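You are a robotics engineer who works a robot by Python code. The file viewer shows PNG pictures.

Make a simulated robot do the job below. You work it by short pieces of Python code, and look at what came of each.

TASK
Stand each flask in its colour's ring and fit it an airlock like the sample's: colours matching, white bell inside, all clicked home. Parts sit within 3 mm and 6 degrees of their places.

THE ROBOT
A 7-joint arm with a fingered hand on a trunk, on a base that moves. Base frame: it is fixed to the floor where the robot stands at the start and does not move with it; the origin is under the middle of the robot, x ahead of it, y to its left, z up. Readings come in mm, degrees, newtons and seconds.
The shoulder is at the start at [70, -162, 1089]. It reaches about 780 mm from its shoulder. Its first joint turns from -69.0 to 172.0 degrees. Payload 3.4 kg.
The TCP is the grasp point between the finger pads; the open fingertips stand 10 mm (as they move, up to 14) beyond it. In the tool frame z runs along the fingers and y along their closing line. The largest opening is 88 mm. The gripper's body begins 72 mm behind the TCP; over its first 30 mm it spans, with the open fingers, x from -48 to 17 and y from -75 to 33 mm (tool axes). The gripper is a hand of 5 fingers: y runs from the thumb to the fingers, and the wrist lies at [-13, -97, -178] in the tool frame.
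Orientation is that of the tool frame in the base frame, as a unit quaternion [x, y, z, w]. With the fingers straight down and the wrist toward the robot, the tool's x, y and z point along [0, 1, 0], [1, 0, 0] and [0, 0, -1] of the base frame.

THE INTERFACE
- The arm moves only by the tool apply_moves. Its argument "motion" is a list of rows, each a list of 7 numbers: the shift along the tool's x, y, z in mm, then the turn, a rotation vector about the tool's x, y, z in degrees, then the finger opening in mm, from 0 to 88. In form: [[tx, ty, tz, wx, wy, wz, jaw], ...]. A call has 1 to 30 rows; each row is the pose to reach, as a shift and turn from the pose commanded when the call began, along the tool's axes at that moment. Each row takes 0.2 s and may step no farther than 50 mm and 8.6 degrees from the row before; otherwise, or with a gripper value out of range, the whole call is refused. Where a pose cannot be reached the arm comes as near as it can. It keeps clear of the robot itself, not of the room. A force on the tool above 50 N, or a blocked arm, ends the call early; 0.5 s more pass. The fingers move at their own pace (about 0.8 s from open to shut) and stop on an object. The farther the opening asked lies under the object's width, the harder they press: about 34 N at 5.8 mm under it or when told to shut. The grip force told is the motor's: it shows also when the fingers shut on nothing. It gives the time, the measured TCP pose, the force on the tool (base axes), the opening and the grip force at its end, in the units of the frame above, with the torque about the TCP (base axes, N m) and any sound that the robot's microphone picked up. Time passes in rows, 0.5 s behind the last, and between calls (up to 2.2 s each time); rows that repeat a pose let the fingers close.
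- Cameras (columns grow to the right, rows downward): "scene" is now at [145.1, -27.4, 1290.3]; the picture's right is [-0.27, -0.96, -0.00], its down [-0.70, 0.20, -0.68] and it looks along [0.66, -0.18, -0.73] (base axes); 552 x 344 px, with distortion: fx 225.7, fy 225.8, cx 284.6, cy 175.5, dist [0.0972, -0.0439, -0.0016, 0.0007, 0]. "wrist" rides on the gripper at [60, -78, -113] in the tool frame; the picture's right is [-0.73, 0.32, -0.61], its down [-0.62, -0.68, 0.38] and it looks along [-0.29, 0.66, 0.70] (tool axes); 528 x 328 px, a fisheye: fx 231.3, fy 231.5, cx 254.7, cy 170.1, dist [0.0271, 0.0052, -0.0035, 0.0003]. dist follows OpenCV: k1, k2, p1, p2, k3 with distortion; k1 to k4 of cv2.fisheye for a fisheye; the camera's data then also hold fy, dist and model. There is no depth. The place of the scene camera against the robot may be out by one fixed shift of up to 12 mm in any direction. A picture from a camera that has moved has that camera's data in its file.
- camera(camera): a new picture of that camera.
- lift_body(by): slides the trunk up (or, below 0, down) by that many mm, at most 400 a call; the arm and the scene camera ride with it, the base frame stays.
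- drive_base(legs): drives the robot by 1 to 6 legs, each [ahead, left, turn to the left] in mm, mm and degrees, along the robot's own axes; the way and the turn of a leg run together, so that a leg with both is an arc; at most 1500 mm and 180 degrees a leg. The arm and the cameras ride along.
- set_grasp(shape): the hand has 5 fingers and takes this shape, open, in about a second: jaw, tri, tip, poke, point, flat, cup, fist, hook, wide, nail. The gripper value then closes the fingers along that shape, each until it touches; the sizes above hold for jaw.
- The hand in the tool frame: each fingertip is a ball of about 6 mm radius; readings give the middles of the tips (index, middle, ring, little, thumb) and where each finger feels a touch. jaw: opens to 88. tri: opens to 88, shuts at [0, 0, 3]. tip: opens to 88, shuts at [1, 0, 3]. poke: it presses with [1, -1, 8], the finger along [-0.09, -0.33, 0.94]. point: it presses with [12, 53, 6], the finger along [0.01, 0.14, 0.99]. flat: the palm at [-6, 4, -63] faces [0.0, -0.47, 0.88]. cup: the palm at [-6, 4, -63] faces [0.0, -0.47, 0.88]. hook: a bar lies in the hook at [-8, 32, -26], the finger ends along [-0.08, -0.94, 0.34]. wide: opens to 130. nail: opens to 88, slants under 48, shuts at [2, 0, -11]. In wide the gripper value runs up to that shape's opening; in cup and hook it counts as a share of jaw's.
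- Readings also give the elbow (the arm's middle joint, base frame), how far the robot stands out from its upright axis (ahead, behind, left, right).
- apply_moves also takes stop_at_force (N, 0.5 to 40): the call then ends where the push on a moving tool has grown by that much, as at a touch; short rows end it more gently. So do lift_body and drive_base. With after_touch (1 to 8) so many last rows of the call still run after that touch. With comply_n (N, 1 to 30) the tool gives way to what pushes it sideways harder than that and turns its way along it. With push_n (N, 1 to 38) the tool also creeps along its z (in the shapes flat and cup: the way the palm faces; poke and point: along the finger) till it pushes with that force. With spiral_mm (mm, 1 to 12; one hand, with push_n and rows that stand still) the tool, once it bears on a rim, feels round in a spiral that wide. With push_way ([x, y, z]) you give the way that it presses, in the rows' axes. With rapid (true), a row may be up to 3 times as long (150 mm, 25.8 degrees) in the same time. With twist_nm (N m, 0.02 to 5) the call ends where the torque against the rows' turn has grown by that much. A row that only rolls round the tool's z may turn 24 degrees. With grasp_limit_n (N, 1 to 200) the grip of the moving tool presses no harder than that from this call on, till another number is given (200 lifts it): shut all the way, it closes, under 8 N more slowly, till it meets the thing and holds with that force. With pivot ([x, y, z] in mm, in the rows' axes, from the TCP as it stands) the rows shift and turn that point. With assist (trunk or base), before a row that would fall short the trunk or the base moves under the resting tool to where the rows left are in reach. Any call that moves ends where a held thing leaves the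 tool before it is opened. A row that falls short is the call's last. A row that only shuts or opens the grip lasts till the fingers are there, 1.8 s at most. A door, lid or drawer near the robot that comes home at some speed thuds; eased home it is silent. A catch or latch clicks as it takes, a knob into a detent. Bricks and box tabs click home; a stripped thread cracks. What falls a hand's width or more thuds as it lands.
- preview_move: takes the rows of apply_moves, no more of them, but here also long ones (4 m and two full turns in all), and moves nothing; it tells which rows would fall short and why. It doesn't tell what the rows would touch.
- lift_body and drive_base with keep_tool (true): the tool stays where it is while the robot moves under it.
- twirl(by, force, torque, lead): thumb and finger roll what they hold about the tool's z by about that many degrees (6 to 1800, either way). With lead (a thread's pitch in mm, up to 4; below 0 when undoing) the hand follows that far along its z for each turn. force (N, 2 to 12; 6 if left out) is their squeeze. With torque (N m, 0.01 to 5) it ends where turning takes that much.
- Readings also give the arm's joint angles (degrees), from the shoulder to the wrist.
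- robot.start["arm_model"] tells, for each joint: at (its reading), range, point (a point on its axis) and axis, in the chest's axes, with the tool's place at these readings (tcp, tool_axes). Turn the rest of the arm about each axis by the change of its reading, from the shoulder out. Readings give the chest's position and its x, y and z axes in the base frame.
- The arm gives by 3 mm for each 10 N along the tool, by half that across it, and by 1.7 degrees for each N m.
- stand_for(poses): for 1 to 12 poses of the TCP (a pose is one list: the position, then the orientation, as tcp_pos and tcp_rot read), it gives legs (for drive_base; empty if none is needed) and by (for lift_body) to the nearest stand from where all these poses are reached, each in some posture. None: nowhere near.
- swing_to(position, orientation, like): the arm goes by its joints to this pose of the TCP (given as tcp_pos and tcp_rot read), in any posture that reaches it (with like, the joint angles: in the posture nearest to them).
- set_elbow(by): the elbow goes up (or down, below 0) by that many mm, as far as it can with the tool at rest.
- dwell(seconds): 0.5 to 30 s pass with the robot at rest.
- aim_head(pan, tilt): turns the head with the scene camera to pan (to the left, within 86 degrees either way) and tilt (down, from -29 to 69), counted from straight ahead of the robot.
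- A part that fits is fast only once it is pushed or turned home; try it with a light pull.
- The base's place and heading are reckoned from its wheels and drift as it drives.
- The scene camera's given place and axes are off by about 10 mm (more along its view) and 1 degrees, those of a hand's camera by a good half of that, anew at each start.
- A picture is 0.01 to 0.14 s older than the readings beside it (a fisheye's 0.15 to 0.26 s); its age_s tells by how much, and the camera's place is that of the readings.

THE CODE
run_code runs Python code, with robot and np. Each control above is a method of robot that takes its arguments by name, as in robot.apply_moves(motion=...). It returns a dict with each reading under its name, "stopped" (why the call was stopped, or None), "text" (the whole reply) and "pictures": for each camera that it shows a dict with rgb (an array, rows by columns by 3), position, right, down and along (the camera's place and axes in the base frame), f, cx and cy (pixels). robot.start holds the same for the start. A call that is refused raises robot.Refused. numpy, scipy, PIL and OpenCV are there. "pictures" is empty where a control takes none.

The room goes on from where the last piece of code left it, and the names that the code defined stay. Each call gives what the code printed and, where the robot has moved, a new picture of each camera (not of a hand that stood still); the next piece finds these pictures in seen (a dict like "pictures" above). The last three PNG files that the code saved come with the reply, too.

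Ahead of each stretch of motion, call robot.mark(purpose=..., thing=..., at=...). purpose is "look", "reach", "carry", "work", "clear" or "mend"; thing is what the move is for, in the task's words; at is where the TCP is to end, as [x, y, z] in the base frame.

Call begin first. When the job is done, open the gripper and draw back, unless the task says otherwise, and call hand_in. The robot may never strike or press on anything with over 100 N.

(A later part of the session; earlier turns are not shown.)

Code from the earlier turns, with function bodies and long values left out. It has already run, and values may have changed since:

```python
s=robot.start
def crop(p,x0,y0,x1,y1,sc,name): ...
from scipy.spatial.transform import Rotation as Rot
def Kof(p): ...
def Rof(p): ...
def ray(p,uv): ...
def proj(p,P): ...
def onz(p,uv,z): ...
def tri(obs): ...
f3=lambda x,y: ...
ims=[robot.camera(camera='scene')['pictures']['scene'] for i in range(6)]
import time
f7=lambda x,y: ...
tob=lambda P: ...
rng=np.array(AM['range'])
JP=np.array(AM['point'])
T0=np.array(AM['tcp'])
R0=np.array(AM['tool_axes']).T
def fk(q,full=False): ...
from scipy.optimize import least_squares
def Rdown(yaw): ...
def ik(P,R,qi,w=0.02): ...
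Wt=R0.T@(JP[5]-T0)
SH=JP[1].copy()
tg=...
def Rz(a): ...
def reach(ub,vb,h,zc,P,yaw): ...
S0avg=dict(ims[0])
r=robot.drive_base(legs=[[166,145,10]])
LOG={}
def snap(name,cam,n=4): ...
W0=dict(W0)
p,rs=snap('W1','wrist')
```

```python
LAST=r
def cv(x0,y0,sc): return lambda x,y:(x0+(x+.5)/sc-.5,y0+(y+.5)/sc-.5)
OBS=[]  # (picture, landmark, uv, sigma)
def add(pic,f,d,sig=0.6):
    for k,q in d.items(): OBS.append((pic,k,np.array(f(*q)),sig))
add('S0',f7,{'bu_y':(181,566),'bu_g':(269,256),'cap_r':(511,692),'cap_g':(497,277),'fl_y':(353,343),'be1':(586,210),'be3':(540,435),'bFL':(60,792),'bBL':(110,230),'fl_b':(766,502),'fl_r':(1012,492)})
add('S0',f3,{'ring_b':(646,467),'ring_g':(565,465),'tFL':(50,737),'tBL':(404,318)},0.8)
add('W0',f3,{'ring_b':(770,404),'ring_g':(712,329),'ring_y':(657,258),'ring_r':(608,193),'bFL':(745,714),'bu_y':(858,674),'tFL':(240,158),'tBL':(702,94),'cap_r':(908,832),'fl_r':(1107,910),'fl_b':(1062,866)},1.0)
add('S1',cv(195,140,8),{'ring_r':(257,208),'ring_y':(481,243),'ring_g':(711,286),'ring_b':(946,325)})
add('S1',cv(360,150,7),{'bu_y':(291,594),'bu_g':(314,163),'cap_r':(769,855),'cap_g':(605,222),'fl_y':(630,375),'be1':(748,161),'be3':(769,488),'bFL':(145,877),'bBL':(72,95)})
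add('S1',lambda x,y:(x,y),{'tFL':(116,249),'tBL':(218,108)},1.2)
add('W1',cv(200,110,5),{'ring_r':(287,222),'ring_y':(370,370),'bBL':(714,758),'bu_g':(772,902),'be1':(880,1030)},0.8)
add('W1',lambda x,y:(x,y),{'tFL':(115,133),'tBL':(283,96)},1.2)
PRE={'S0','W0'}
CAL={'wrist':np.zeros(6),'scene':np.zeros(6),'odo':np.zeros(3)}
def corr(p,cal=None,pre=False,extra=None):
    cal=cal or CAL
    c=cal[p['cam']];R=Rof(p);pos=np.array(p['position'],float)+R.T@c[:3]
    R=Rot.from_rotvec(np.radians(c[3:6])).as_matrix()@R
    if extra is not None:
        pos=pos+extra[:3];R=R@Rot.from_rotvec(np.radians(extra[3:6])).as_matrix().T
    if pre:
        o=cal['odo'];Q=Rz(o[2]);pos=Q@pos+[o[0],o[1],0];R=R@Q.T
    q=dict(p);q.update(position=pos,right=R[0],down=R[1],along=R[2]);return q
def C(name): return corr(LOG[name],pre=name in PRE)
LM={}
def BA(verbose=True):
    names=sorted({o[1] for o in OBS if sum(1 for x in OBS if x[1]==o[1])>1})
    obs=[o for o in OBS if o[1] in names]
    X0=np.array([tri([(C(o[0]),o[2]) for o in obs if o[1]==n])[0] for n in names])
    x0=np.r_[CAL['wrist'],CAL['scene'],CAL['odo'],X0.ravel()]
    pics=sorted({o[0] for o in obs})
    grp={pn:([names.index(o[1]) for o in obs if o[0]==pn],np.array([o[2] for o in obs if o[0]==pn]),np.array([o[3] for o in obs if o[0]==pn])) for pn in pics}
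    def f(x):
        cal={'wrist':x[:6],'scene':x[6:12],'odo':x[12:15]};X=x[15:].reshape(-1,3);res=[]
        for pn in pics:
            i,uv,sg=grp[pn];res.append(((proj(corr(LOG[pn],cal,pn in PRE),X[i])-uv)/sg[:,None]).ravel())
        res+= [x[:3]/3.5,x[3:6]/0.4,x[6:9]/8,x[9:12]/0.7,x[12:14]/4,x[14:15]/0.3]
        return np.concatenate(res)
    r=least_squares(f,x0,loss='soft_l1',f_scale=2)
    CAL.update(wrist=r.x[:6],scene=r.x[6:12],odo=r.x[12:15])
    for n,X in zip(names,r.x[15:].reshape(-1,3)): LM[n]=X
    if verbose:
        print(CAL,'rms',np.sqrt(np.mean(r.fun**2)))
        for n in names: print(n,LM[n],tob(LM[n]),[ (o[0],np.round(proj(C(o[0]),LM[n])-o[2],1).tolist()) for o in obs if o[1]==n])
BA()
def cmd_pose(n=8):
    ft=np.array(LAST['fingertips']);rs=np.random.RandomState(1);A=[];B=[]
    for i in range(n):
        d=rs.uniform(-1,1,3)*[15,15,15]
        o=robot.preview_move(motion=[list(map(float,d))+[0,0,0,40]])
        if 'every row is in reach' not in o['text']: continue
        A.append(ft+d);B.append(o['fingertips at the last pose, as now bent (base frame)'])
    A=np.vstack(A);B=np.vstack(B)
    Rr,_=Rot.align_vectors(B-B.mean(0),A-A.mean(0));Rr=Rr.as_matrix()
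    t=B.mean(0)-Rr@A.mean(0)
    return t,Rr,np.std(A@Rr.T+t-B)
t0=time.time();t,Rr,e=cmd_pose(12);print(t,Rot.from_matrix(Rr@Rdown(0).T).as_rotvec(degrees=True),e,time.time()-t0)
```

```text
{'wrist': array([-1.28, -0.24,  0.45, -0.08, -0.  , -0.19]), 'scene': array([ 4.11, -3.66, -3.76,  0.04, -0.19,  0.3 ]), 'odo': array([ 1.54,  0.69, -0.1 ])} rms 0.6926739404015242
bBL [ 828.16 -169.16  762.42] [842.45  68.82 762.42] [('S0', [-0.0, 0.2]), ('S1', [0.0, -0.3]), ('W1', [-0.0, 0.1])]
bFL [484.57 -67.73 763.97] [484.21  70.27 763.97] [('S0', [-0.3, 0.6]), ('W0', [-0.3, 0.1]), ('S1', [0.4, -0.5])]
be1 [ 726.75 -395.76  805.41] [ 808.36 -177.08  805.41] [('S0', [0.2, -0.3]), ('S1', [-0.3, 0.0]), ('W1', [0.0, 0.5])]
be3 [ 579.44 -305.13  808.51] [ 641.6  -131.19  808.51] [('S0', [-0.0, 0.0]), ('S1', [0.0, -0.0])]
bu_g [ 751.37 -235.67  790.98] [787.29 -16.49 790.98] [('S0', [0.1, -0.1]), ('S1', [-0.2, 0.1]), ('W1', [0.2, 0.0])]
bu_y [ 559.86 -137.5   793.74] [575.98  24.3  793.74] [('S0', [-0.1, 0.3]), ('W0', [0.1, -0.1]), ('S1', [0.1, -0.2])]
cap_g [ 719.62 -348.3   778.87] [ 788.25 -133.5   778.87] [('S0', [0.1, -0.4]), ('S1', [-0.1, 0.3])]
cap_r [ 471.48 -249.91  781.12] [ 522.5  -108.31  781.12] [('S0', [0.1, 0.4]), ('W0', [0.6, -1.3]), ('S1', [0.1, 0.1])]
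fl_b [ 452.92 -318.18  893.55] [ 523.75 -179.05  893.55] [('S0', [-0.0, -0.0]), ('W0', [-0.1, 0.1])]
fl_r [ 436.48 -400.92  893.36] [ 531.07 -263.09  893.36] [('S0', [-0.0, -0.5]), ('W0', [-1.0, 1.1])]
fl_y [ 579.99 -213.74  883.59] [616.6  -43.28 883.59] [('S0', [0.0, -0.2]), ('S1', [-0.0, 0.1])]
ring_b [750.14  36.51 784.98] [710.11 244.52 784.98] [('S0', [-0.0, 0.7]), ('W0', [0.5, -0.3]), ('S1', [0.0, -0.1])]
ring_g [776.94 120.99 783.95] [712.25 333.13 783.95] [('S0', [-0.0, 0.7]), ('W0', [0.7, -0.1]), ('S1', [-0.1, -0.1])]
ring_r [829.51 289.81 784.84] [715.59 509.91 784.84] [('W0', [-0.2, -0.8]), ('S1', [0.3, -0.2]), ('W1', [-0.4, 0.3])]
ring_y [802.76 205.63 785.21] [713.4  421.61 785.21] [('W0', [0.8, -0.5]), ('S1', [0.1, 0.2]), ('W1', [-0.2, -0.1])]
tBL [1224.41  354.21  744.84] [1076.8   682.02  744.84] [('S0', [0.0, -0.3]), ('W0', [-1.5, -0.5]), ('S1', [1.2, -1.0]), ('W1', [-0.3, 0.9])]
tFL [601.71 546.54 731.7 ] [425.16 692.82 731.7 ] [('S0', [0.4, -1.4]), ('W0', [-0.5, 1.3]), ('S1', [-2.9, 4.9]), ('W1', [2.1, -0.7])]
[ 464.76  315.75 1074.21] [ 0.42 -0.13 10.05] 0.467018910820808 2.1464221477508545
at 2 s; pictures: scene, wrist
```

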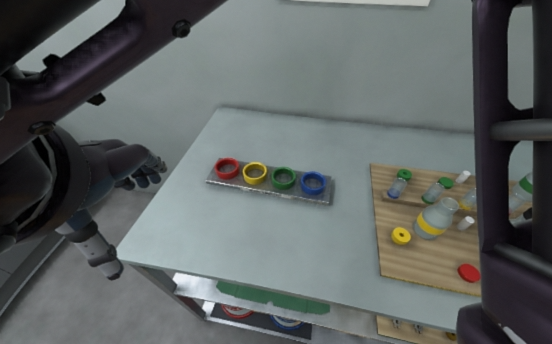

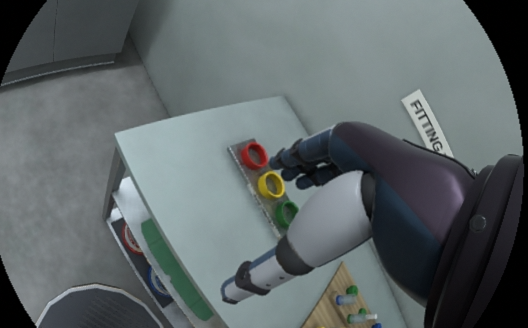

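```python
def tips_at(row):
    o=robot.preview_move(motion=[list(map(float,row))+[40]])
    return np.array(o['fingertips at the last pose, as now bent (base frame)']),o['text']
def cmd_pose(n=8,L=400):
    ft=np.array(LAST['fingertips']);rs=np.random.RandomState(1);D=[];B=[]
    for i in range(n):
        d=rs.normal(size=3);d*=L/np.linalg.norm(d)
        if i%2: d=-D[-1]+rs.uniform(-1,1,3)
        D.append(d);B.append(tips_at(list(d)+[0,0,0])[0].mean(0))
    D=np.array(D);B=np.array(B)
    Rr=Rot.align_vectors(B-B.mean(0),D-D.mean(0))[0].as_matrix()
    t=B.mean(0)-Rr@(D.mean(0)+ft.mean(0))
    return t,Rr,np.std((D+ft.mean(0))@Rr.T+t-B)
t,Rr,e=cmd_pose(12);print(t,Rot.from_matrix(Rr@Rdown(0).T).as_rotvec(degrees=True),e)
print(tips_at([0,400,0,0,0,0])[1])
```

```text
[ 464.78  315.7  1074.07] [-0.19 -0.29 10.  ] 0.12117382873683125
would fall short: row 1 (row 1: the arm is stretched; short by 77.0 mm and 0.0 degrees; no clear posture reaches the last pose from here; it does with the base 100.0 mm ahead and 0.0 to the left and the trunk moved by 150.0; with assist the robot looks for a place from which the rows are in reach)
fingertips at the last pose, as now bent (base frame): [[906.0, 399.0, 1074.0], [910.0, 385.0, 1073.0], [912.0, 371.0, 1076.0], [912.0, 358.0, 1092.0], [809.0, 377.0, 1074.0]]
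at 2 s; pictures: scene, wrist
```

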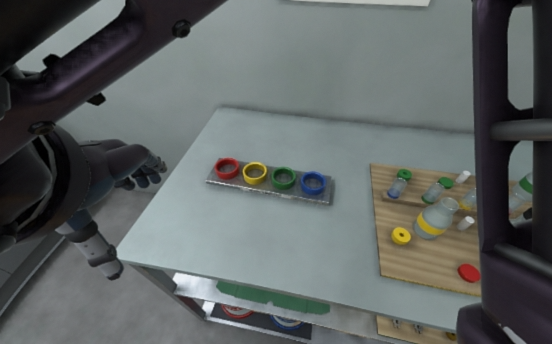

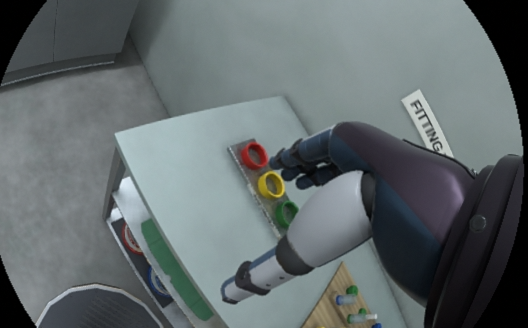

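```python
from scipy.spatial.transform import Slerp
CP,CR=t,Rr;JAW=88.
def yaw_of(R): return np.degrees(np.arctan2(R[1,1],R[0,1]))
def meas(r=None):
    r=r or LAST
    return np.array(r['tcp_pos'],float),Rot.from_quat(r['tcp_rot']).as_matrix()
def brief(r):
    P,R=meas(r);tl=np.degrees(np.array([R[0,2],R[1,2]]))
    print('t',r['clock'],'stop',r['stopped'],'| P',P,'err',P-CP,'yaw %.1f'%yaw_of(R),'tilt',tl,'F',r['contact_force'],'M',r['moment'],'gap',r['finger_gap'],'grip',r['gripper_force'])
    known={'stopped','text','clock','tcp_pos','tcp_rot','contact_force','moment','finger_gap','gripper_force','shape','fingertips','joint angles','elbow','trunk travel left (down, up)','robot x, y, heading','stands out','chest position','chest axes','head pan, tilt','pictures'}
    ex={k:v for k,v in r.items() if k not in known and not k.startswith('at ')}
    if ex: print('   ',ex)
def joints(): print('   q',LAST['joint angles'],'elbow',LAST['elbow'],'chest',LAST['chest position'],'base',LAST['robot x, y, heading'],'tips',LAST['fingertips'])
def to_rows(poses):
    return [[*map(float,np.round(CR.T@(P-CP),3)),*map(float,np.round(Rot.from_matrix(CR.T@R).as_rotvec(degrees=True),3)),float(np.clip(j,0,88))] for P,R,j in poses]
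def send(poses,quiet=False,**kw):
    global CP,CR,JAW,LAST
    r=robot.apply_moves(motion=to_rows(poses),**kw);LAST=r;JAW=poses[-1][2]
    if r['stopped'] or any(k in kw for k in('push_n','comply_n','spiral_mm')):
        CP,CR,_=cmd_pose()
    else: CP,CR=np.array(poses[-1][0],float),poses[-1][1]
    if not quiet: brief(r)
    return r
def path(pts,R=None,jaw=None,v=40,rad=40,a=13,rspan=(0,1),jspan=(0,1),vend=None,dw=7.5):
    """polyline from the commanded pose, rounded corners, smooth speed; v mm per row"""
    R=CR if R is None else R;jaw=JAW if jaw is None else jaw
    Q=[CP]+[np.array(p,float) for p in pts];D=[Q[0]]
    for i in range(1,len(Q)-1):
        a1,a2=Q[i-1]-Q[i],Q[i+1]-Q[i];l1,l2=np.linalg.norm(a1),np.linalg.norm(a2)
        rr=rad[i-1] if np.ndim(rad) else rad
        A=Q[i]+a1/l1*min(rr,l1*(.95 if i==1 else .5));B=Q[i]+a2/l2*min(rr,l2*(.95 if i==len(Q)-2 else .5))
        D+=[(1-u)**2*A+2*u*(1-u)*Q[i]+u*u*B for u in np.linspace(0,1,12)]
    D.append(Q[-1]);D=np.array(D);sl=np.r_[0,np.cumsum(np.linalg.norm(np.diff(D,axis=0),axis=1))];L=sl[-1]
    ang=np.degrees(Rot.from_matrix(CR.T@R).magnitude());SL=Slerp([0,1],Rot.from_matrix([CR,R]))
    for n in range(1,200):
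        st=np.minimum(np.minimum(a*(np.arange(n)+.6),(vend or a)*(np.arange(n)[::-1]+.5)),v)
        if st.sum()<L: continue
        f=np.cumsum(st)/st.sum();g=np.clip((f-rspan[0])/(rspan[1]-rspan[0]),0,1)
        if np.diff(np.r_[0,g]).max()*ang<=dw: break
    h=np.clip((f-jspan[0])/(jspan[1]-jspan[0]),0,1)
    return [(np.array([np.interp(x*L,sl,D[:,k]) for k in range(3)]),SL(y).as_matrix(),JAW+(jaw-JAW)*z) for x,y,z in zip(f,g,h)]
def check(poses):
    o=robot.preview_move(motion=to_rows(poses[:30]));tx=o['text'].split('\n')[0];print(len(poses),'rows:',tx);return tx.startswith('every row') and len(poses)<=30
def shot(name,cams=('wrist',)):
    for c in cams:
        p,_=snap(c[0].upper()+name,c,3);p['tcp']=meas();p['tips']=np.array(LAST['fingertips']);p['gap']=LAST['finger_gap']
robot.mark(purpose='reach',thing='yellow flask',at=[580,-214,945])
LAST=robot.set_grasp(shape='tri');brief(LAST);joints()
CP,CR,_=cmd_pose();print(CP)
ps=path([[600,20,985]],Rdown(-20),70)
if check(ps):
    send(ps);joints();shot('2',('wrist','scene'))
    crop(LOG['W2'],0,0,528,328,3,'a.png')
```

```text
t 3.3 stop None | P [ 467.3  317.2 1074.1] err [2.52 1.5  0.03] yaw 10.1 tilt [ 0.26 -0.22] F [0.2, -0.1, 0.5] M [0.02, 0.02, -0.01] gap 86.2 grip 0.0
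   q [142.8, 6.5, -92.4, 123.5, -78.5, 81.5, -64.1] elbow [436.6, 38.0, 1334.8] chest [176.1, 174.8, 1091.4] base [153.0, 156.7, 10.1] tips [[6.7, 49.2, 2.6], [-6.7, 49.3, 3.5], [-20.8, -6.2, -44.6], [-30.3, -7.8, -46.5], [0.1, -49.7, 1.3]]
[ 464.82  315.81 1073.85]
12 rows: every row is in reach
t 6.2 stop None | P [600.2  22.9 985.7] err [0.2 2.9 0.7] yaw -20.0 tilt [0.03 0.16] F [-0.4, -0.4, -1.0] M [-0.01, 0.03, 0.01] gap 73.8 grip 0.0
    {"joints allow a turn about the tool's z of": [40.0, -70.0]}
   q [154.0, 53.3, -144.4, 141.9, -104.9, 75.2, -70.2] elbow [399.8, -203.3, 1252.6] chest [176.8, 173.5, 1090.7] base [153.0, 156.6, 10.1] tips [[6.7, 39.7, 5.4], [-6.8, 40.9, 2.6], [-22.0, -6.3, -46.0], [-30.1, -7.3, -51.4], [-0.4, -42.0, 3.1]]
at 6 s; pictures: scene, wrist, a.png
```

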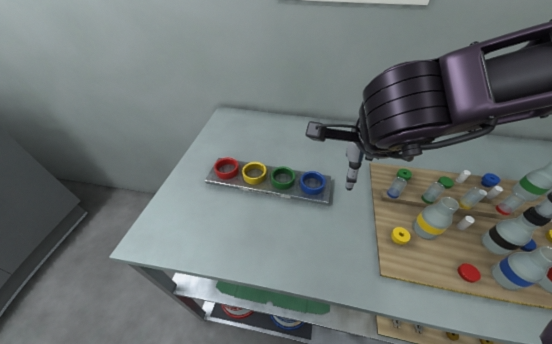

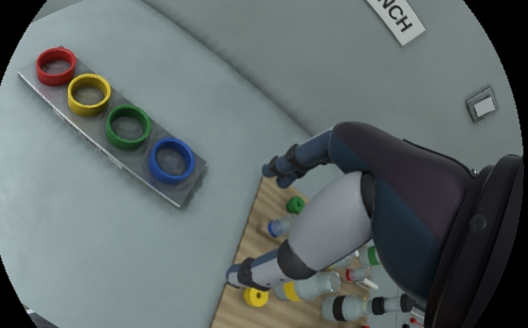

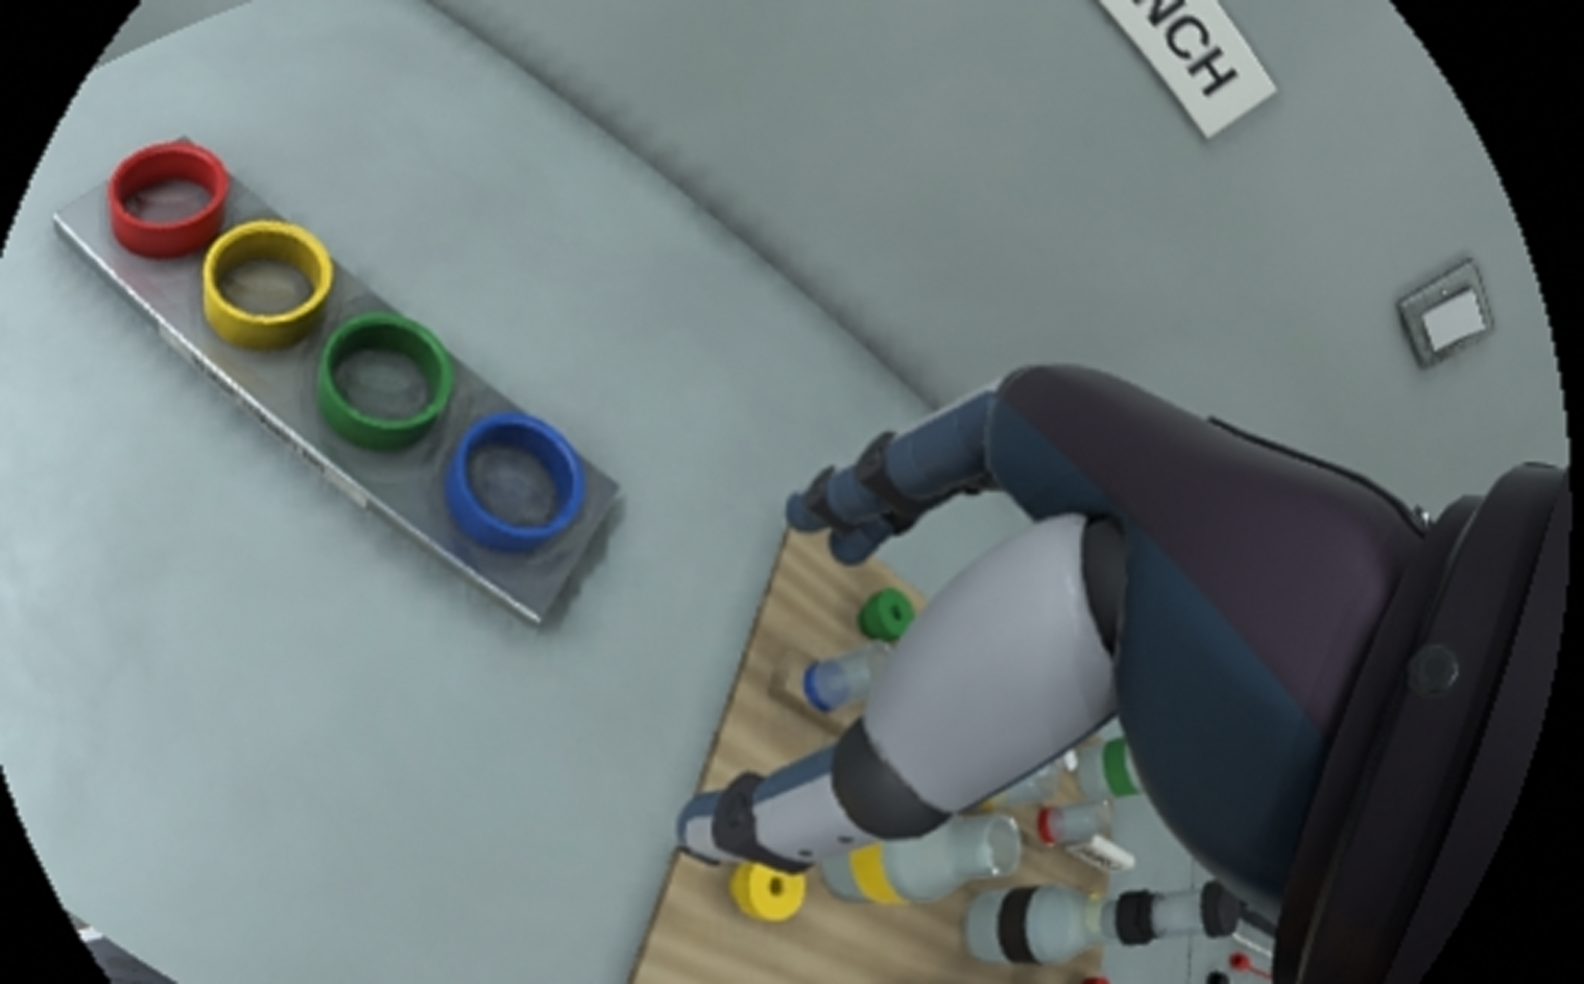

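```python
crop(LOG['S2'],360,155,552,305,8,'a.png')
crop(LOG['W2'],235,185,425,328,7,'b.png')
crop(LOG['W2'],10,35,220,215,6,'c.png')
for n,(P,R) in [('W0',meas(s)),('W1',meas(r)),('W2',LOG['W2']['tcp'])]:
    p=LOG[n];print(n,R.T@(p['position']-P),(Rof(p)@R).ravel().round(4).tolist())
p=LOG['W2'];print(CR.T@(p['position']-CP),(Rof(p)@CR).ravel().round(4).tolist())
print(LAST['pictures'].keys(),[ (k,v['position']) for k,v in LAST['pictures'].items()],p['position'],LOG['S1']['position'],LOG['S2']['position'])
```

```text
W0 [  61.66  -77.26 -114.  ] [-0.725, 0.3228, -0.6084, -0.6244, -0.6808, 0.3828, -0.2907, 0.6575, 0.6952]
W1 [  58.67  -76.11 -112.22] [-0.7263, 0.3252, -0.6056, -0.6245, -0.6804, 0.3835, -0.2873, 0.6567, 0.6973]
W2 [  60.76  -75.61 -112.99] [-0.7262, 0.3209, -0.6079, -0.6223, -0.6828, 0.3829, -0.2922, 0.6564, 0.6956]
[  63.17  -76.42 -113.9 ] [-0.7276, 0.3219, -0.6058, -0.6218, -0.6824, 0.3843, -0.2897, 0.6563, 0.6967]
dict_keys([]) [] [ 549.8  105.5 1098.9] [ 327.5  176.9 1280.9] [ 327.8  174.4 1279.6]
at 6 s; pictures: a.png, b.png, c.png
```

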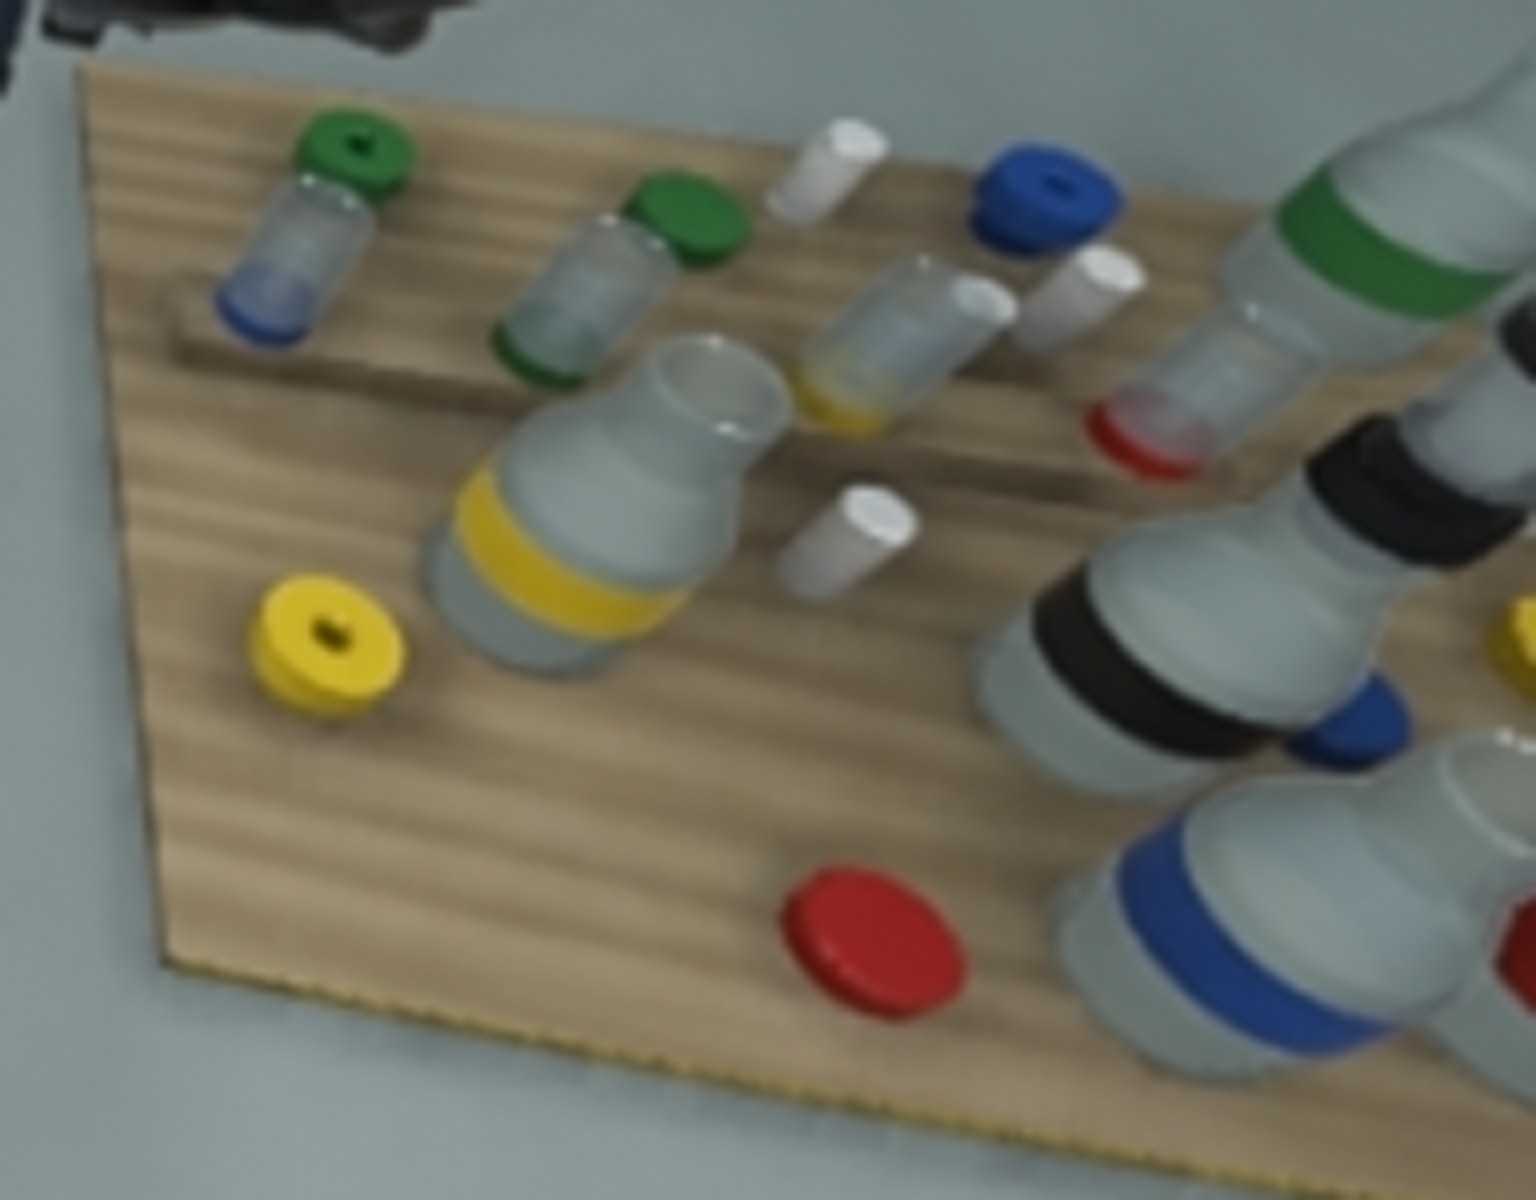

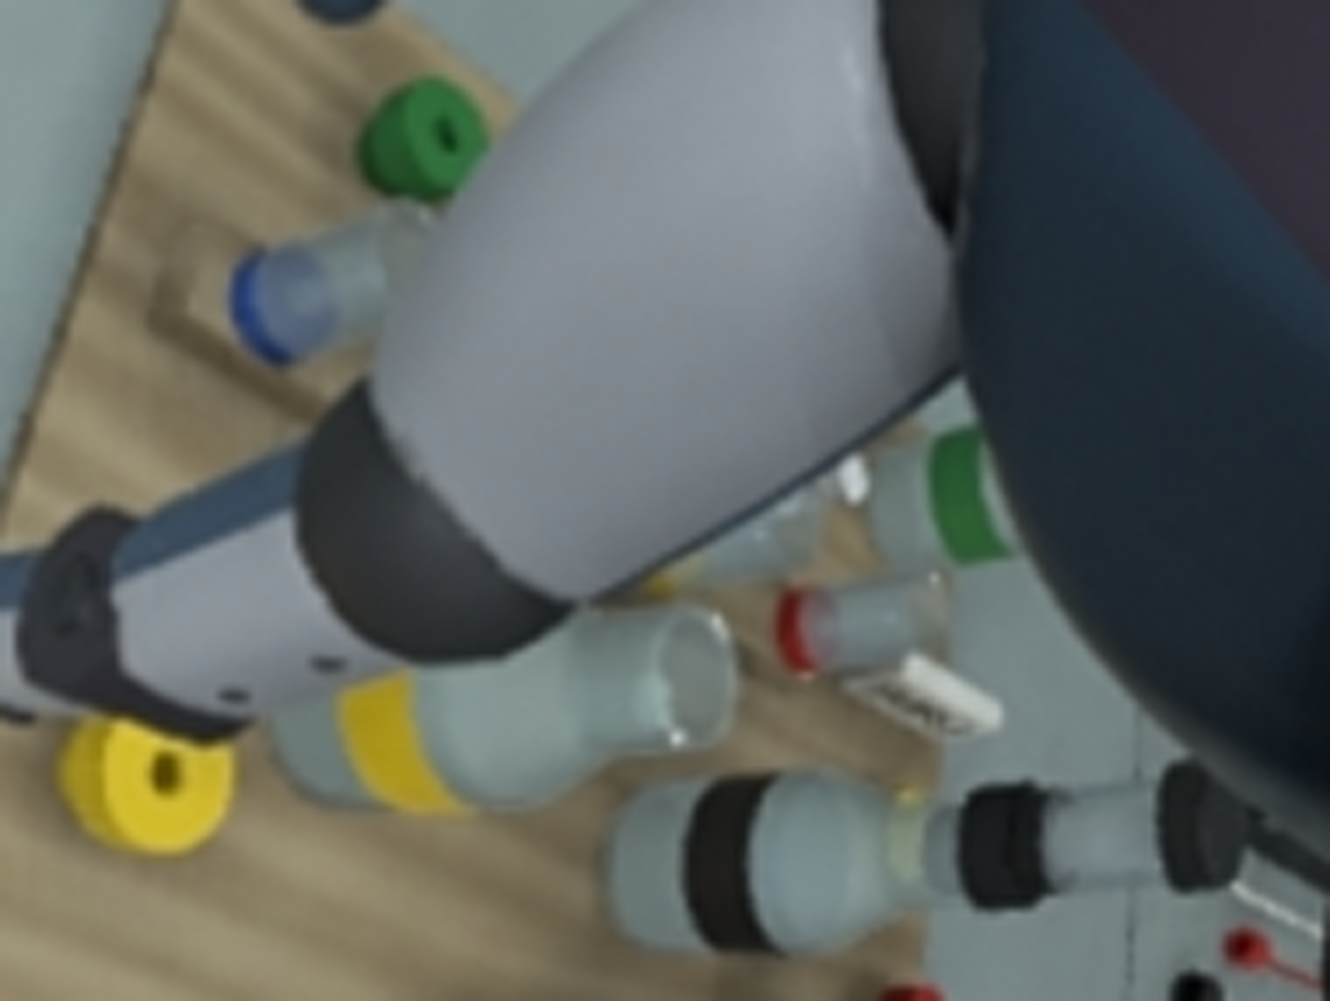

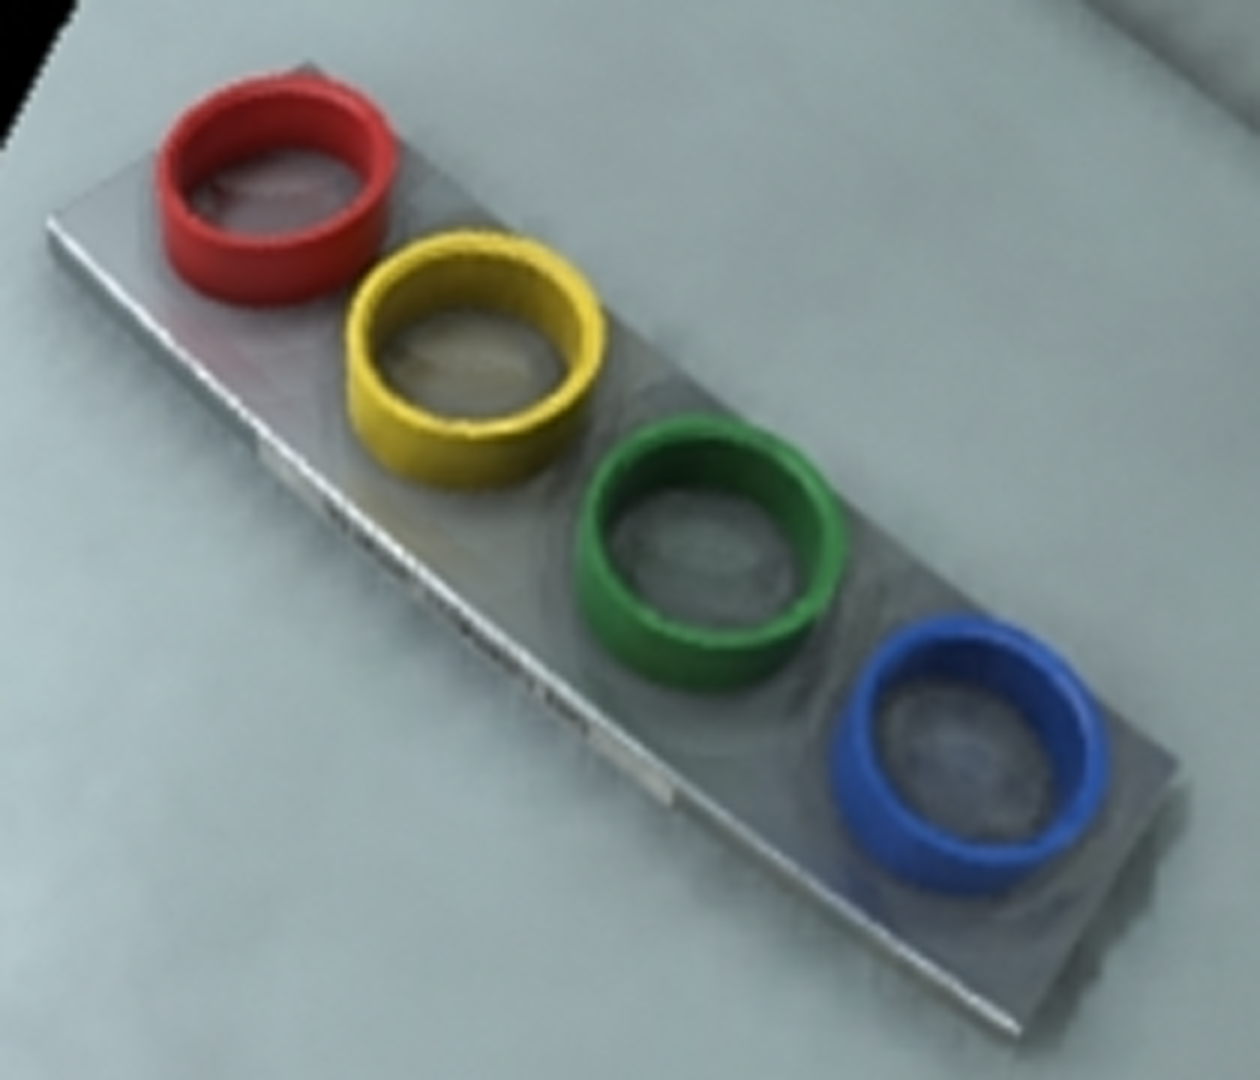

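```python
OBS=[o for o in OBS if o[1] not in('tFL','tBL')]
add('S2',cv(360,155,8),{'bu_y':(331,634),'bu_g':(360,146),'cap_r':(880,935),'cap_g':(692,210),'fl_y':(721,388),'be1':(858,140),'be3':(879,514),'bFL':(163,960),'bBL':(80,66),'bu_b':(1061,186),'be2':(983,299),'be4':(1112,268),'rackFL':(178,338)},0.5)
add('S0',f7,{'bu_b':(716,224),'be2':(641,298),'be4':(722,268),'sample':(791,203),'rackFL':(137,398)},0.7)
add('W2',cv(235,185,7),{'bu_y':(166,772),'bu_g':(447,130),'fl_y':(694,679),'sample':(1216,826),'be4':(852,478)},0.5)
add('W2',cv(10,35,6),{'ring_r':(280,160),'ring_y':(478,331),'ring_g':(718,530),'ring_b':(982,740),'plFL':(50,220),'plFR':(1018,1030),'plBR':(1180,765)},0.6)
add('S1',cv(195,140,8),{'plFL':(84,323),'plFR':(1070,502),'plBR':(1093,292)},0.8)
add('W1',cv(200,110,5),{'plFL':(142,186)},0.8)
add('W0',f3,{'plFL':(534,180),'plFR':(768,488)},1.0)
EX={}
def C(name): return corr(LOG[name],pre=name in PRE,extra=EX.get(name))
from scipy.sparse import lil_matrix
def BA(verbose=True,sp=0.8,sr=0.1):
    cnt={}
    for o in OBS: cnt[o[1]]=cnt.get(o[1],0)+1
    names=sorted(k for k,v in cnt.items() if v>1)
    obs=[o for o in OBS if o[1] in names]
    X0=np.array([tri([(C(o[0]),o[2]) for o in obs if o[1]==n])[0] for n in names])
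    pics=sorted({o[0] for o in obs});m=len(pics)
    x0=np.r_[CAL['wrist'],CAL['scene'],CAL['odo'],np.zeros(6*m),X0.ravel()]
    grp={pn:([names.index(o[1]) for o in obs if o[0]==pn],np.array([o[2] for o in obs if o[0]==pn]),np.array([o[3] for o in obs if o[0]==pn])) for pn in pics}
    def f(x):
        cal={'wrist':x[:6],'scene':x[6:12],'odo':x[12:15]};E=x[15:15+6*m].reshape(-1,6);X=x[15+6*m:].reshape(-1,3);res=[]
        for j,pn in enumerate(pics):
            i,uv,sg=grp[pn];res.append(((proj(corr(LOG[pn],cal,pn in PRE,E[j]),X[i])-uv)/sg[:,None]).ravel())
        res+= [x[:3]/3.5,x[3:6]/0.4,x[6:9]/8,x[9:12]/0.7,x[12:14]/4,x[14:15]/0.3,(E/[sp,sp,sp,sr,sr,sr]).ravel()]
        return np.concatenate(res)
    r=least_squares(f,x0,loss='soft_l1',f_scale=2)
    CAL.update(wrist=r.x[:6],scene=r.x[6:12],odo=r.x[12:15])
    for j,pn in enumerate(pics): EX[pn]=r.x[15+6*j:21+6*j]
    sd=np.sqrt(np.diag(np.linalg.inv(r.jac.T@r.jac)))
    for n,X in zip(names,r.x[15+6*m:].reshape(-1,3)): LM[n]=X
    print(CAL,'sd',sd[:15],'rms',np.sqrt(np.mean(r.fun**2)))
    if verbose:
        for i,n in enumerate(names): print(n,LM[n].round(1),sd[15+6*m+3*i:][:3].round(1),tob(LM[n]).round(0),' '.join('%s:%.1f'%(o[0],np.linalg.norm(proj(C(o[0]),LM[n])-o[2])) for o in obs if o[1]==n))
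BA();print(EX)
```

```text
{'wrist': array([-1.92, -1.44, -0.29, -0.15, -0.07, -0.4 ]), 'scene': array([ 4.12, -0.71, -1.91, -0.1 ,  0.25,  0.21]), 'odo': array([1.46, 3.99, 0.09])} sd [3.17 3.29 3.13 0.28 0.26 0.27 3.97 4.34 3.51 0.35 0.34 0.29 2.54 2.61 0.18] rms 0.3818121393111207
bBL [ 815.4 -154.1  772.8] [7.6 5.5 6.8] [826.  80. 773.] S0:0.3 S1:0.1 W1:0.2 S2:0.2
bFL [482.6 -58.4 769. ] [3.8 3.7 6.2] [480.  79. 769.] S0:0.3 W0:0.5 S1:0.2 S2:0.1
be1 [ 718.3 -376.7  812.6] [6.7 7.8 6.8] [ 795. -161.  813.] S0:0.1 S1:0.1 W1:0.3 S2:0.1
be2 [ 649.7 -373.6  811.7] [6.2 7.8 7.1] [ 728. -177.  812.] S2:0.0 S0:0.1
be3 [ 576.8 -291.7  812. ] [4.9 6.  6.3] [ 635. -119.  812.] S0:0.1 S1:0.1 S2:0.1
be4 [ 656.3 -418.4  814.1] [5.4 7.3 6. ] [ 747. -218.  814.] S2:0.3 S0:0.3 W2:0.3
bu_b [ 697.3 -437.4  806.4] [7.1 9.1 7.6] [ 792. -225.  806.] S2:0.0 S0:0.1
bu_g [ 740.6 -219.8  800.8] [5.8 5.5 5.8] [773.  -4. 801.] S0:0.2 S1:0.2 W1:0.4 S2:0.2 W2:0.3
bu_y [ 556.3 -126.3  799.8] [3.8 3.9 5.1] [569.  34. 800.] S0:0.1 W0:0.0 S1:0.1 S2:0.2 W2:0.1
cap_g [ 713.5 -332.   785. ] [6.8 7.3 7.2] [ 778. -120.  785.] S0:0.4 S1:0.1 S2:0.1
cap_r [ 471.  -238.6  784.3] [4.  5.2 6.2] [519. -98. 784.] S0:0.2 W0:1.6 S1:0.0 S2:0.1
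fl_b [ 450.8 -305.   897. ] [5.5 6.9 7. ] [ 518. -167.  897.] S0:0.1 W0:0.3
fl_r [ 434.5 -385.6  897.2] [6.2 9.2 8.3] [ 525. -249.  897.] S0:0.5 W0:1.6
fl_y [ 575.3 -201.3  888. ] [3.9 4.4 4.5] [609. -33. 888.] S0:0.2 S1:0.3 S2:0.1 W2:0.1
plBR [761.5 -15.5 783. ] [12.6  7.5 17.2] [736. 198. 783.] W2:0.0 S1:0.0
plFL [786.3 356.1 772. ] [5.8 4.7 5.2] [656. 561. 772.] W2:0.2 S1:0.2 W1:0.7 W0:0.8
plFR [673.2  12.2 775.9] [5.3 4.  8.1] [643. 200. 776.] W2:0.4 S1:0.1 W0:2.3
rackFL [ 675.5 -135.6  782. ] [6.4 5.2 7.4] [686.  58. 782.] S2:0.2 S0:0.4
ring_b [734.5  45.7 800. ] [5.9 3.8 6.5] [693. 249. 800.] S0:0.3 W0:1.0 S1:0.3 W2:0.3
ring_g [764.1 127.7 796.2] [6.5 3.8 6.9] [698. 336. 796.] S0:0.4 W0:1.1 S1:0.2 W2:0.2
ring_r [817.9 292.7 795.9] [6.  4.5 5.1] [704. 509. 796.] W0:0.4 S1:0.3 W1:0.6 W2:0.0
ring_y [791.3 210.6 796.3] [5.8 4.1 5.3] [701. 423. 796.] W0:1.0 S1:0.3 W1:0.3 W2:0.0
sample [ 525.9 -337.3  958.6] [4.  5.6 4.4] [ 599. -177.  959.] S0:0.4 W2:0.2
{'S0': array([ 0.01,  0.02,  0.09, -0.04,  0.  ,  0.02]), 'S1': array([-0.03, -0.04, -0.02,  0.01, -0.  , -0.02]), 'S2': array([ 0.01, -0.02, -0.04,  0.03,  0.  ,  0.01]), 'W0': array([ 0.05,  0.13, -0.03,  0.06, -0.04, -0.02]), 'W1': array([-0.17, -0.05, -0.08,  0.  ,  0.03, -0.03]), 'W2': array([ 0.13, -0.04,  0.09, -0.05,  0.01,  0.04])}
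at 6 s; pictures: none, as the robot has not moved
```

```python
ps=path([[578,-190,965],[575,-201,940]],Rdown(-35),62,rad=40)
if check(ps):
    send(ps);joints();shot('3',('wrist','scene'))
    crop(LOG['W3'],0,0,528,328,3,'a.png')
    p=LOG['W3'];P,R=p['tcp'];print(R.T@(p['position']-P),CR.T@(p['position']-CP))
```

```text
9 rows: would fall short: row 4, 5, 6, 7, 8, 9 (row 4: joint 3, 6 at its end (1 is at the shoulder); short by 37.0 mm and 2.0 degrees; another posture of the arm reaches the last pose; with assist the robot looks for a place from which the rows are in reach)
at 6 s; pictures: scene, wrist
```

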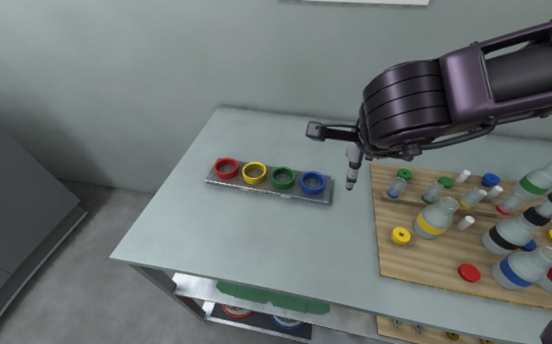

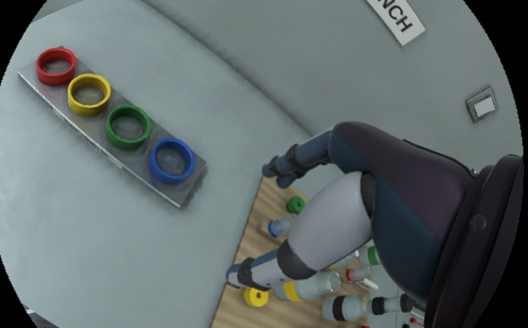

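```python
def chest(): return np.array(LAST['chest position'],float),np.array(LAST['chest axes'],float).T
def fkb(q,dz=0):
    cp,cr=chest();p,R,pts,ax=fk(np.array(q,float),True);cp=cp+[0,0,dz]
    return cp+cr@p,cr@R,pts@cr.T+cp
print(fkb(LAST['joint angles'])[0],LAST['tcp_pos'],fkb(LAST['joint angles'])[2])
def ikb(P,R,qi,dz=0,w=0.02):
    cp,cr=chest();return ik(cr.T@(np.array(P,float)-cp-[0,0,dz]),cr.T@R,np.array(qi,float),w)
def sols(P,R,dz=0,n=24,seed=0):
    rs=np.random.RandomState(seed);out=[]
    for i in range(n):
        q,e=ikb(P,R,rs.uniform(rng[:,0],rng[:,1]),dz,w=0.003)
        if e<1: out.append(q)
    return out
def marg(q): return np.minimum(q-rng[:,0],rng[:,1]-q).min()
for nm,P,y in [('here',CP,-20),('fl_y',[575,-201,880],-35),('ring_y',[791,210,900],10),('be3',[577,-292,800],-40)]:
    print(nm)
    for q in sorted(sols(P,Rdown(y),n=30),key=lambda q:fkb(q)[2][3][2]): print('  ',q.round(0),'elbow',fkb(q)[2][3].round(0),'m',round(marg(q)))
```

```text
[600.71  23.66 977.3 ] [600.2, 22.9, 985.7] [[ 261.53   92.48 1081.04]
 [ 273.1    26.89 1081.65]
 [ 310.85  -41.39 1131.64]
 [ 423.77 -186.36 1249.21]
 [ 467.85 -113.5  1226.12]
 [ 505.26   44.89 1155.01]
 [ 536.4    33.57 1111.13]]
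here
fl_y
   [ 95.  -7.  99. 133. -50. -78. -88.] elbow [ 577.   88. 1097.] m 3
   [ 95.  -7.  99. 133. -50. -78. -88.] elbow [ 577.   88. 1097.] m 3
   [  72.  108.  -82.  133. -129.   69.  -99.] elbow [ 264. -282. 1111.] m 11
   [ 51. 110. -66. 133.  50. -63.  87.] elbow [ 272. -277. 1146.] m 11
   [ 33. 114. -54. 133.  49. -56.  94.] elbow [ 285. -267. 1180.] m 11
   [113.  -1. 113. 133. 130.  61.  77.] elbow [ 563.   60. 1188.] m 11
   [114.  -1. 113. 133. 130.  60.  76.] elbow [ 561.   57. 1193.] m 11
   [  17.  120.  -46.  133. -133.   49.  -78.] elbow [ 304. -250. 1219.] m 11
   [ 14. 121. -45. 133.  46. -47. 105.] elbow [ 309. -244. 1228.] m 11
   [126.   5. 121. 133. 133.  49.  64.] elbow [ 537.   22. 1245.] m 11
   [127.   5. 122. 133. 133.  48.  63.] elbow [ 536.   20. 1247.] m 11
   [134.  10. 126. 133. 138.  42.  53.] elbow [ 516.   -7. 1272.] m 11
   [ -7. 136. -40. 133.  30. -33. 132.] elbow [ 363. -189. 1286.] m 11
   [167.  39. 139. 133.  20. -29. 146.] elbow [ 385. -164. 1299.] m 3
   [148.  22. 134. 133. 157.  30.  24.] elbow [ 463.  -73. 1306.] m 7
   [ 150.   24.  135.  133.  -18.  -29. -163.] elbow [ 454.  -84. 1308.] m 9
ring_y
   [ 82.  29. -77.  88.  51. -78.  58.] elbow [ 572.  -47. 1045.] m 3
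   [ 82.  29. -77.  88.  51. -78.  58.] elbow [ 572.  -47. 1045.] m 3
   [ 82.  29. -77.  88.  51. -78.  58.] elbow [ 572.  -47. 1045.] m 3
   [ 82.  29. -77.  88.  51. -78.  58.] elbow [ 572.  -47. 1045.] m 3
   [ 82.  29. -77.  88.  51. -78.  58.] elbow [ 572.  -47. 1045.] m 3
   [  82.   29.  -77.   88. -129.   78. -122.] elbow [ 572.  -47. 1045.] m 3
   [  82.   29.  -77.   88. -129.   78. -122.] elbow [ 572.  -47. 1045.] m 3
   [  83.   29.  -78.   88. -128.   77. -121.] elbow [ 572.  -48. 1049.] m 4
   [ 84.  29. -80.  88.  52. -76.  60.] elbow [ 573.  -49. 1053.] m 5
   [ 96.  29. -97.  88.  61. -67.  67.] elbow [ 573.  -49. 1101.] m 14
   [ 108.   26. -117.   88. -111.   55. -107.] elbow [ 569.  -36. 1152.] m 26
   [ 112.   24. -124.   88. -107.   50. -105.] elbow [ 565.  -26. 1172.] m 23
   [ 116.   21. -130.   88. -104.   45. -103.] elbow [ 561.  -15. 1188.] m 17
   [ 119.   19. -136.   88.   79.  -41.   78.] elbow [ 558.   -4. 1201.] m 11
be3
   [-32.  51.  44. 114.  36. -78.  45.] elbow [ 237. -238.  925.] m 3
   [-32.  51.  44. 114.  36. -78.  45.] elbow [ 237. -238.  925.] m 3
   [-32.  51.  44. 114.  36. -78.  45.] elbow [ 237. -238.  925.] m 3
   [ -34.   53.   44.  114. -143.   77. -134.] elbow [ 236. -242.  932.] m 4
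   [ -38.   55.   44.  114. -142.   75. -131.] elbow [ 234. -249.  946.] m 6
   [-51.  61.  47. 114.  41. -68.  58.] elbow [ 234. -267.  989.] m 13
   [-51.  62.  47. 114.  41. -67.  59.] elbow [ 234. -267.  991.] m 14
   [ 76.   7. 102. 114. -36. -78. -77.] elbow [571.  11. 996.] m 3
   [ 76.   7. 102. 114. -36. -78. -77.] elbow [571.  11. 996.] m 3
   [ 77.   7. 102. 114. -37. -77. -78.] elbow [ 572.   11. 1000.] m 4
   [ -63.   66.   52.  114. -138.   62. -115.] elbow [ 239. -276. 1023.] m 3
   [ 87.  10. 110. 114. 140.  70.  92.] elbow [ 580.   -2. 1050.] m 11
   [ 97.  14. 116. 114. 138.  62.  82.] elbow [ 579.  -22. 1098.] m 19
   [  72.  107.  -99.  114. -138.   49.  -98.] elbow [ 267. -283. 1101.] m 26
   [ 50. 107. -83. 114.  41. -44.  90.] elbow [ 283. -280. 1127.] m 30
   [ 37. 107. -74. 114.  39. -42.  95.] elbow [ 294. -277. 1143.] m 30
   [  24.  109.  -65.  114. -143.   38.  -79.] elbow [ 308. -272. 1159.] m 21
   [ 22. 109. -64. 114.  37. -38. 102.] elbow [ 310. -271. 1162.] m 30
   [ 12. 111. -58. 114.  34. -35. 108.] elbow [ 323. -265. 1175.] m 30
   [115.  25. 127. 114. 139.  46.  61.] elbow [ 550.  -76. 1176.] m 20
   [116.  26. 128. 114. 139.  45.  58.] elbow [ 546.  -82. 1182.] m 19
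   [167.  60. 134. 114.  19. -28. 135.] elbow [ 373. -237. 1210.] m 3
   [167.  60. 134. 114.  19. -28. 135.] elbow [ 373. -237. 1210.] m 3
   [127.  34. 132. 114. 145.  36.  41.] elbow [ 513. -121. 1212.] m 15
   [ -44.  140.  -45.  114.  -26.  -31. -156.] elbow [ 481. -153. 1225.] m 7
   [ 137.   41.  135.  114.  -24.  -30. -159.] elbow [ 475. -159. 1227.] m 12
   [-39. 136. -44. 114. 161.  28.  12.] elbow [ 461. -171. 1229.] m 3
at 6 s; pictures: none, as the robot has not moved
```

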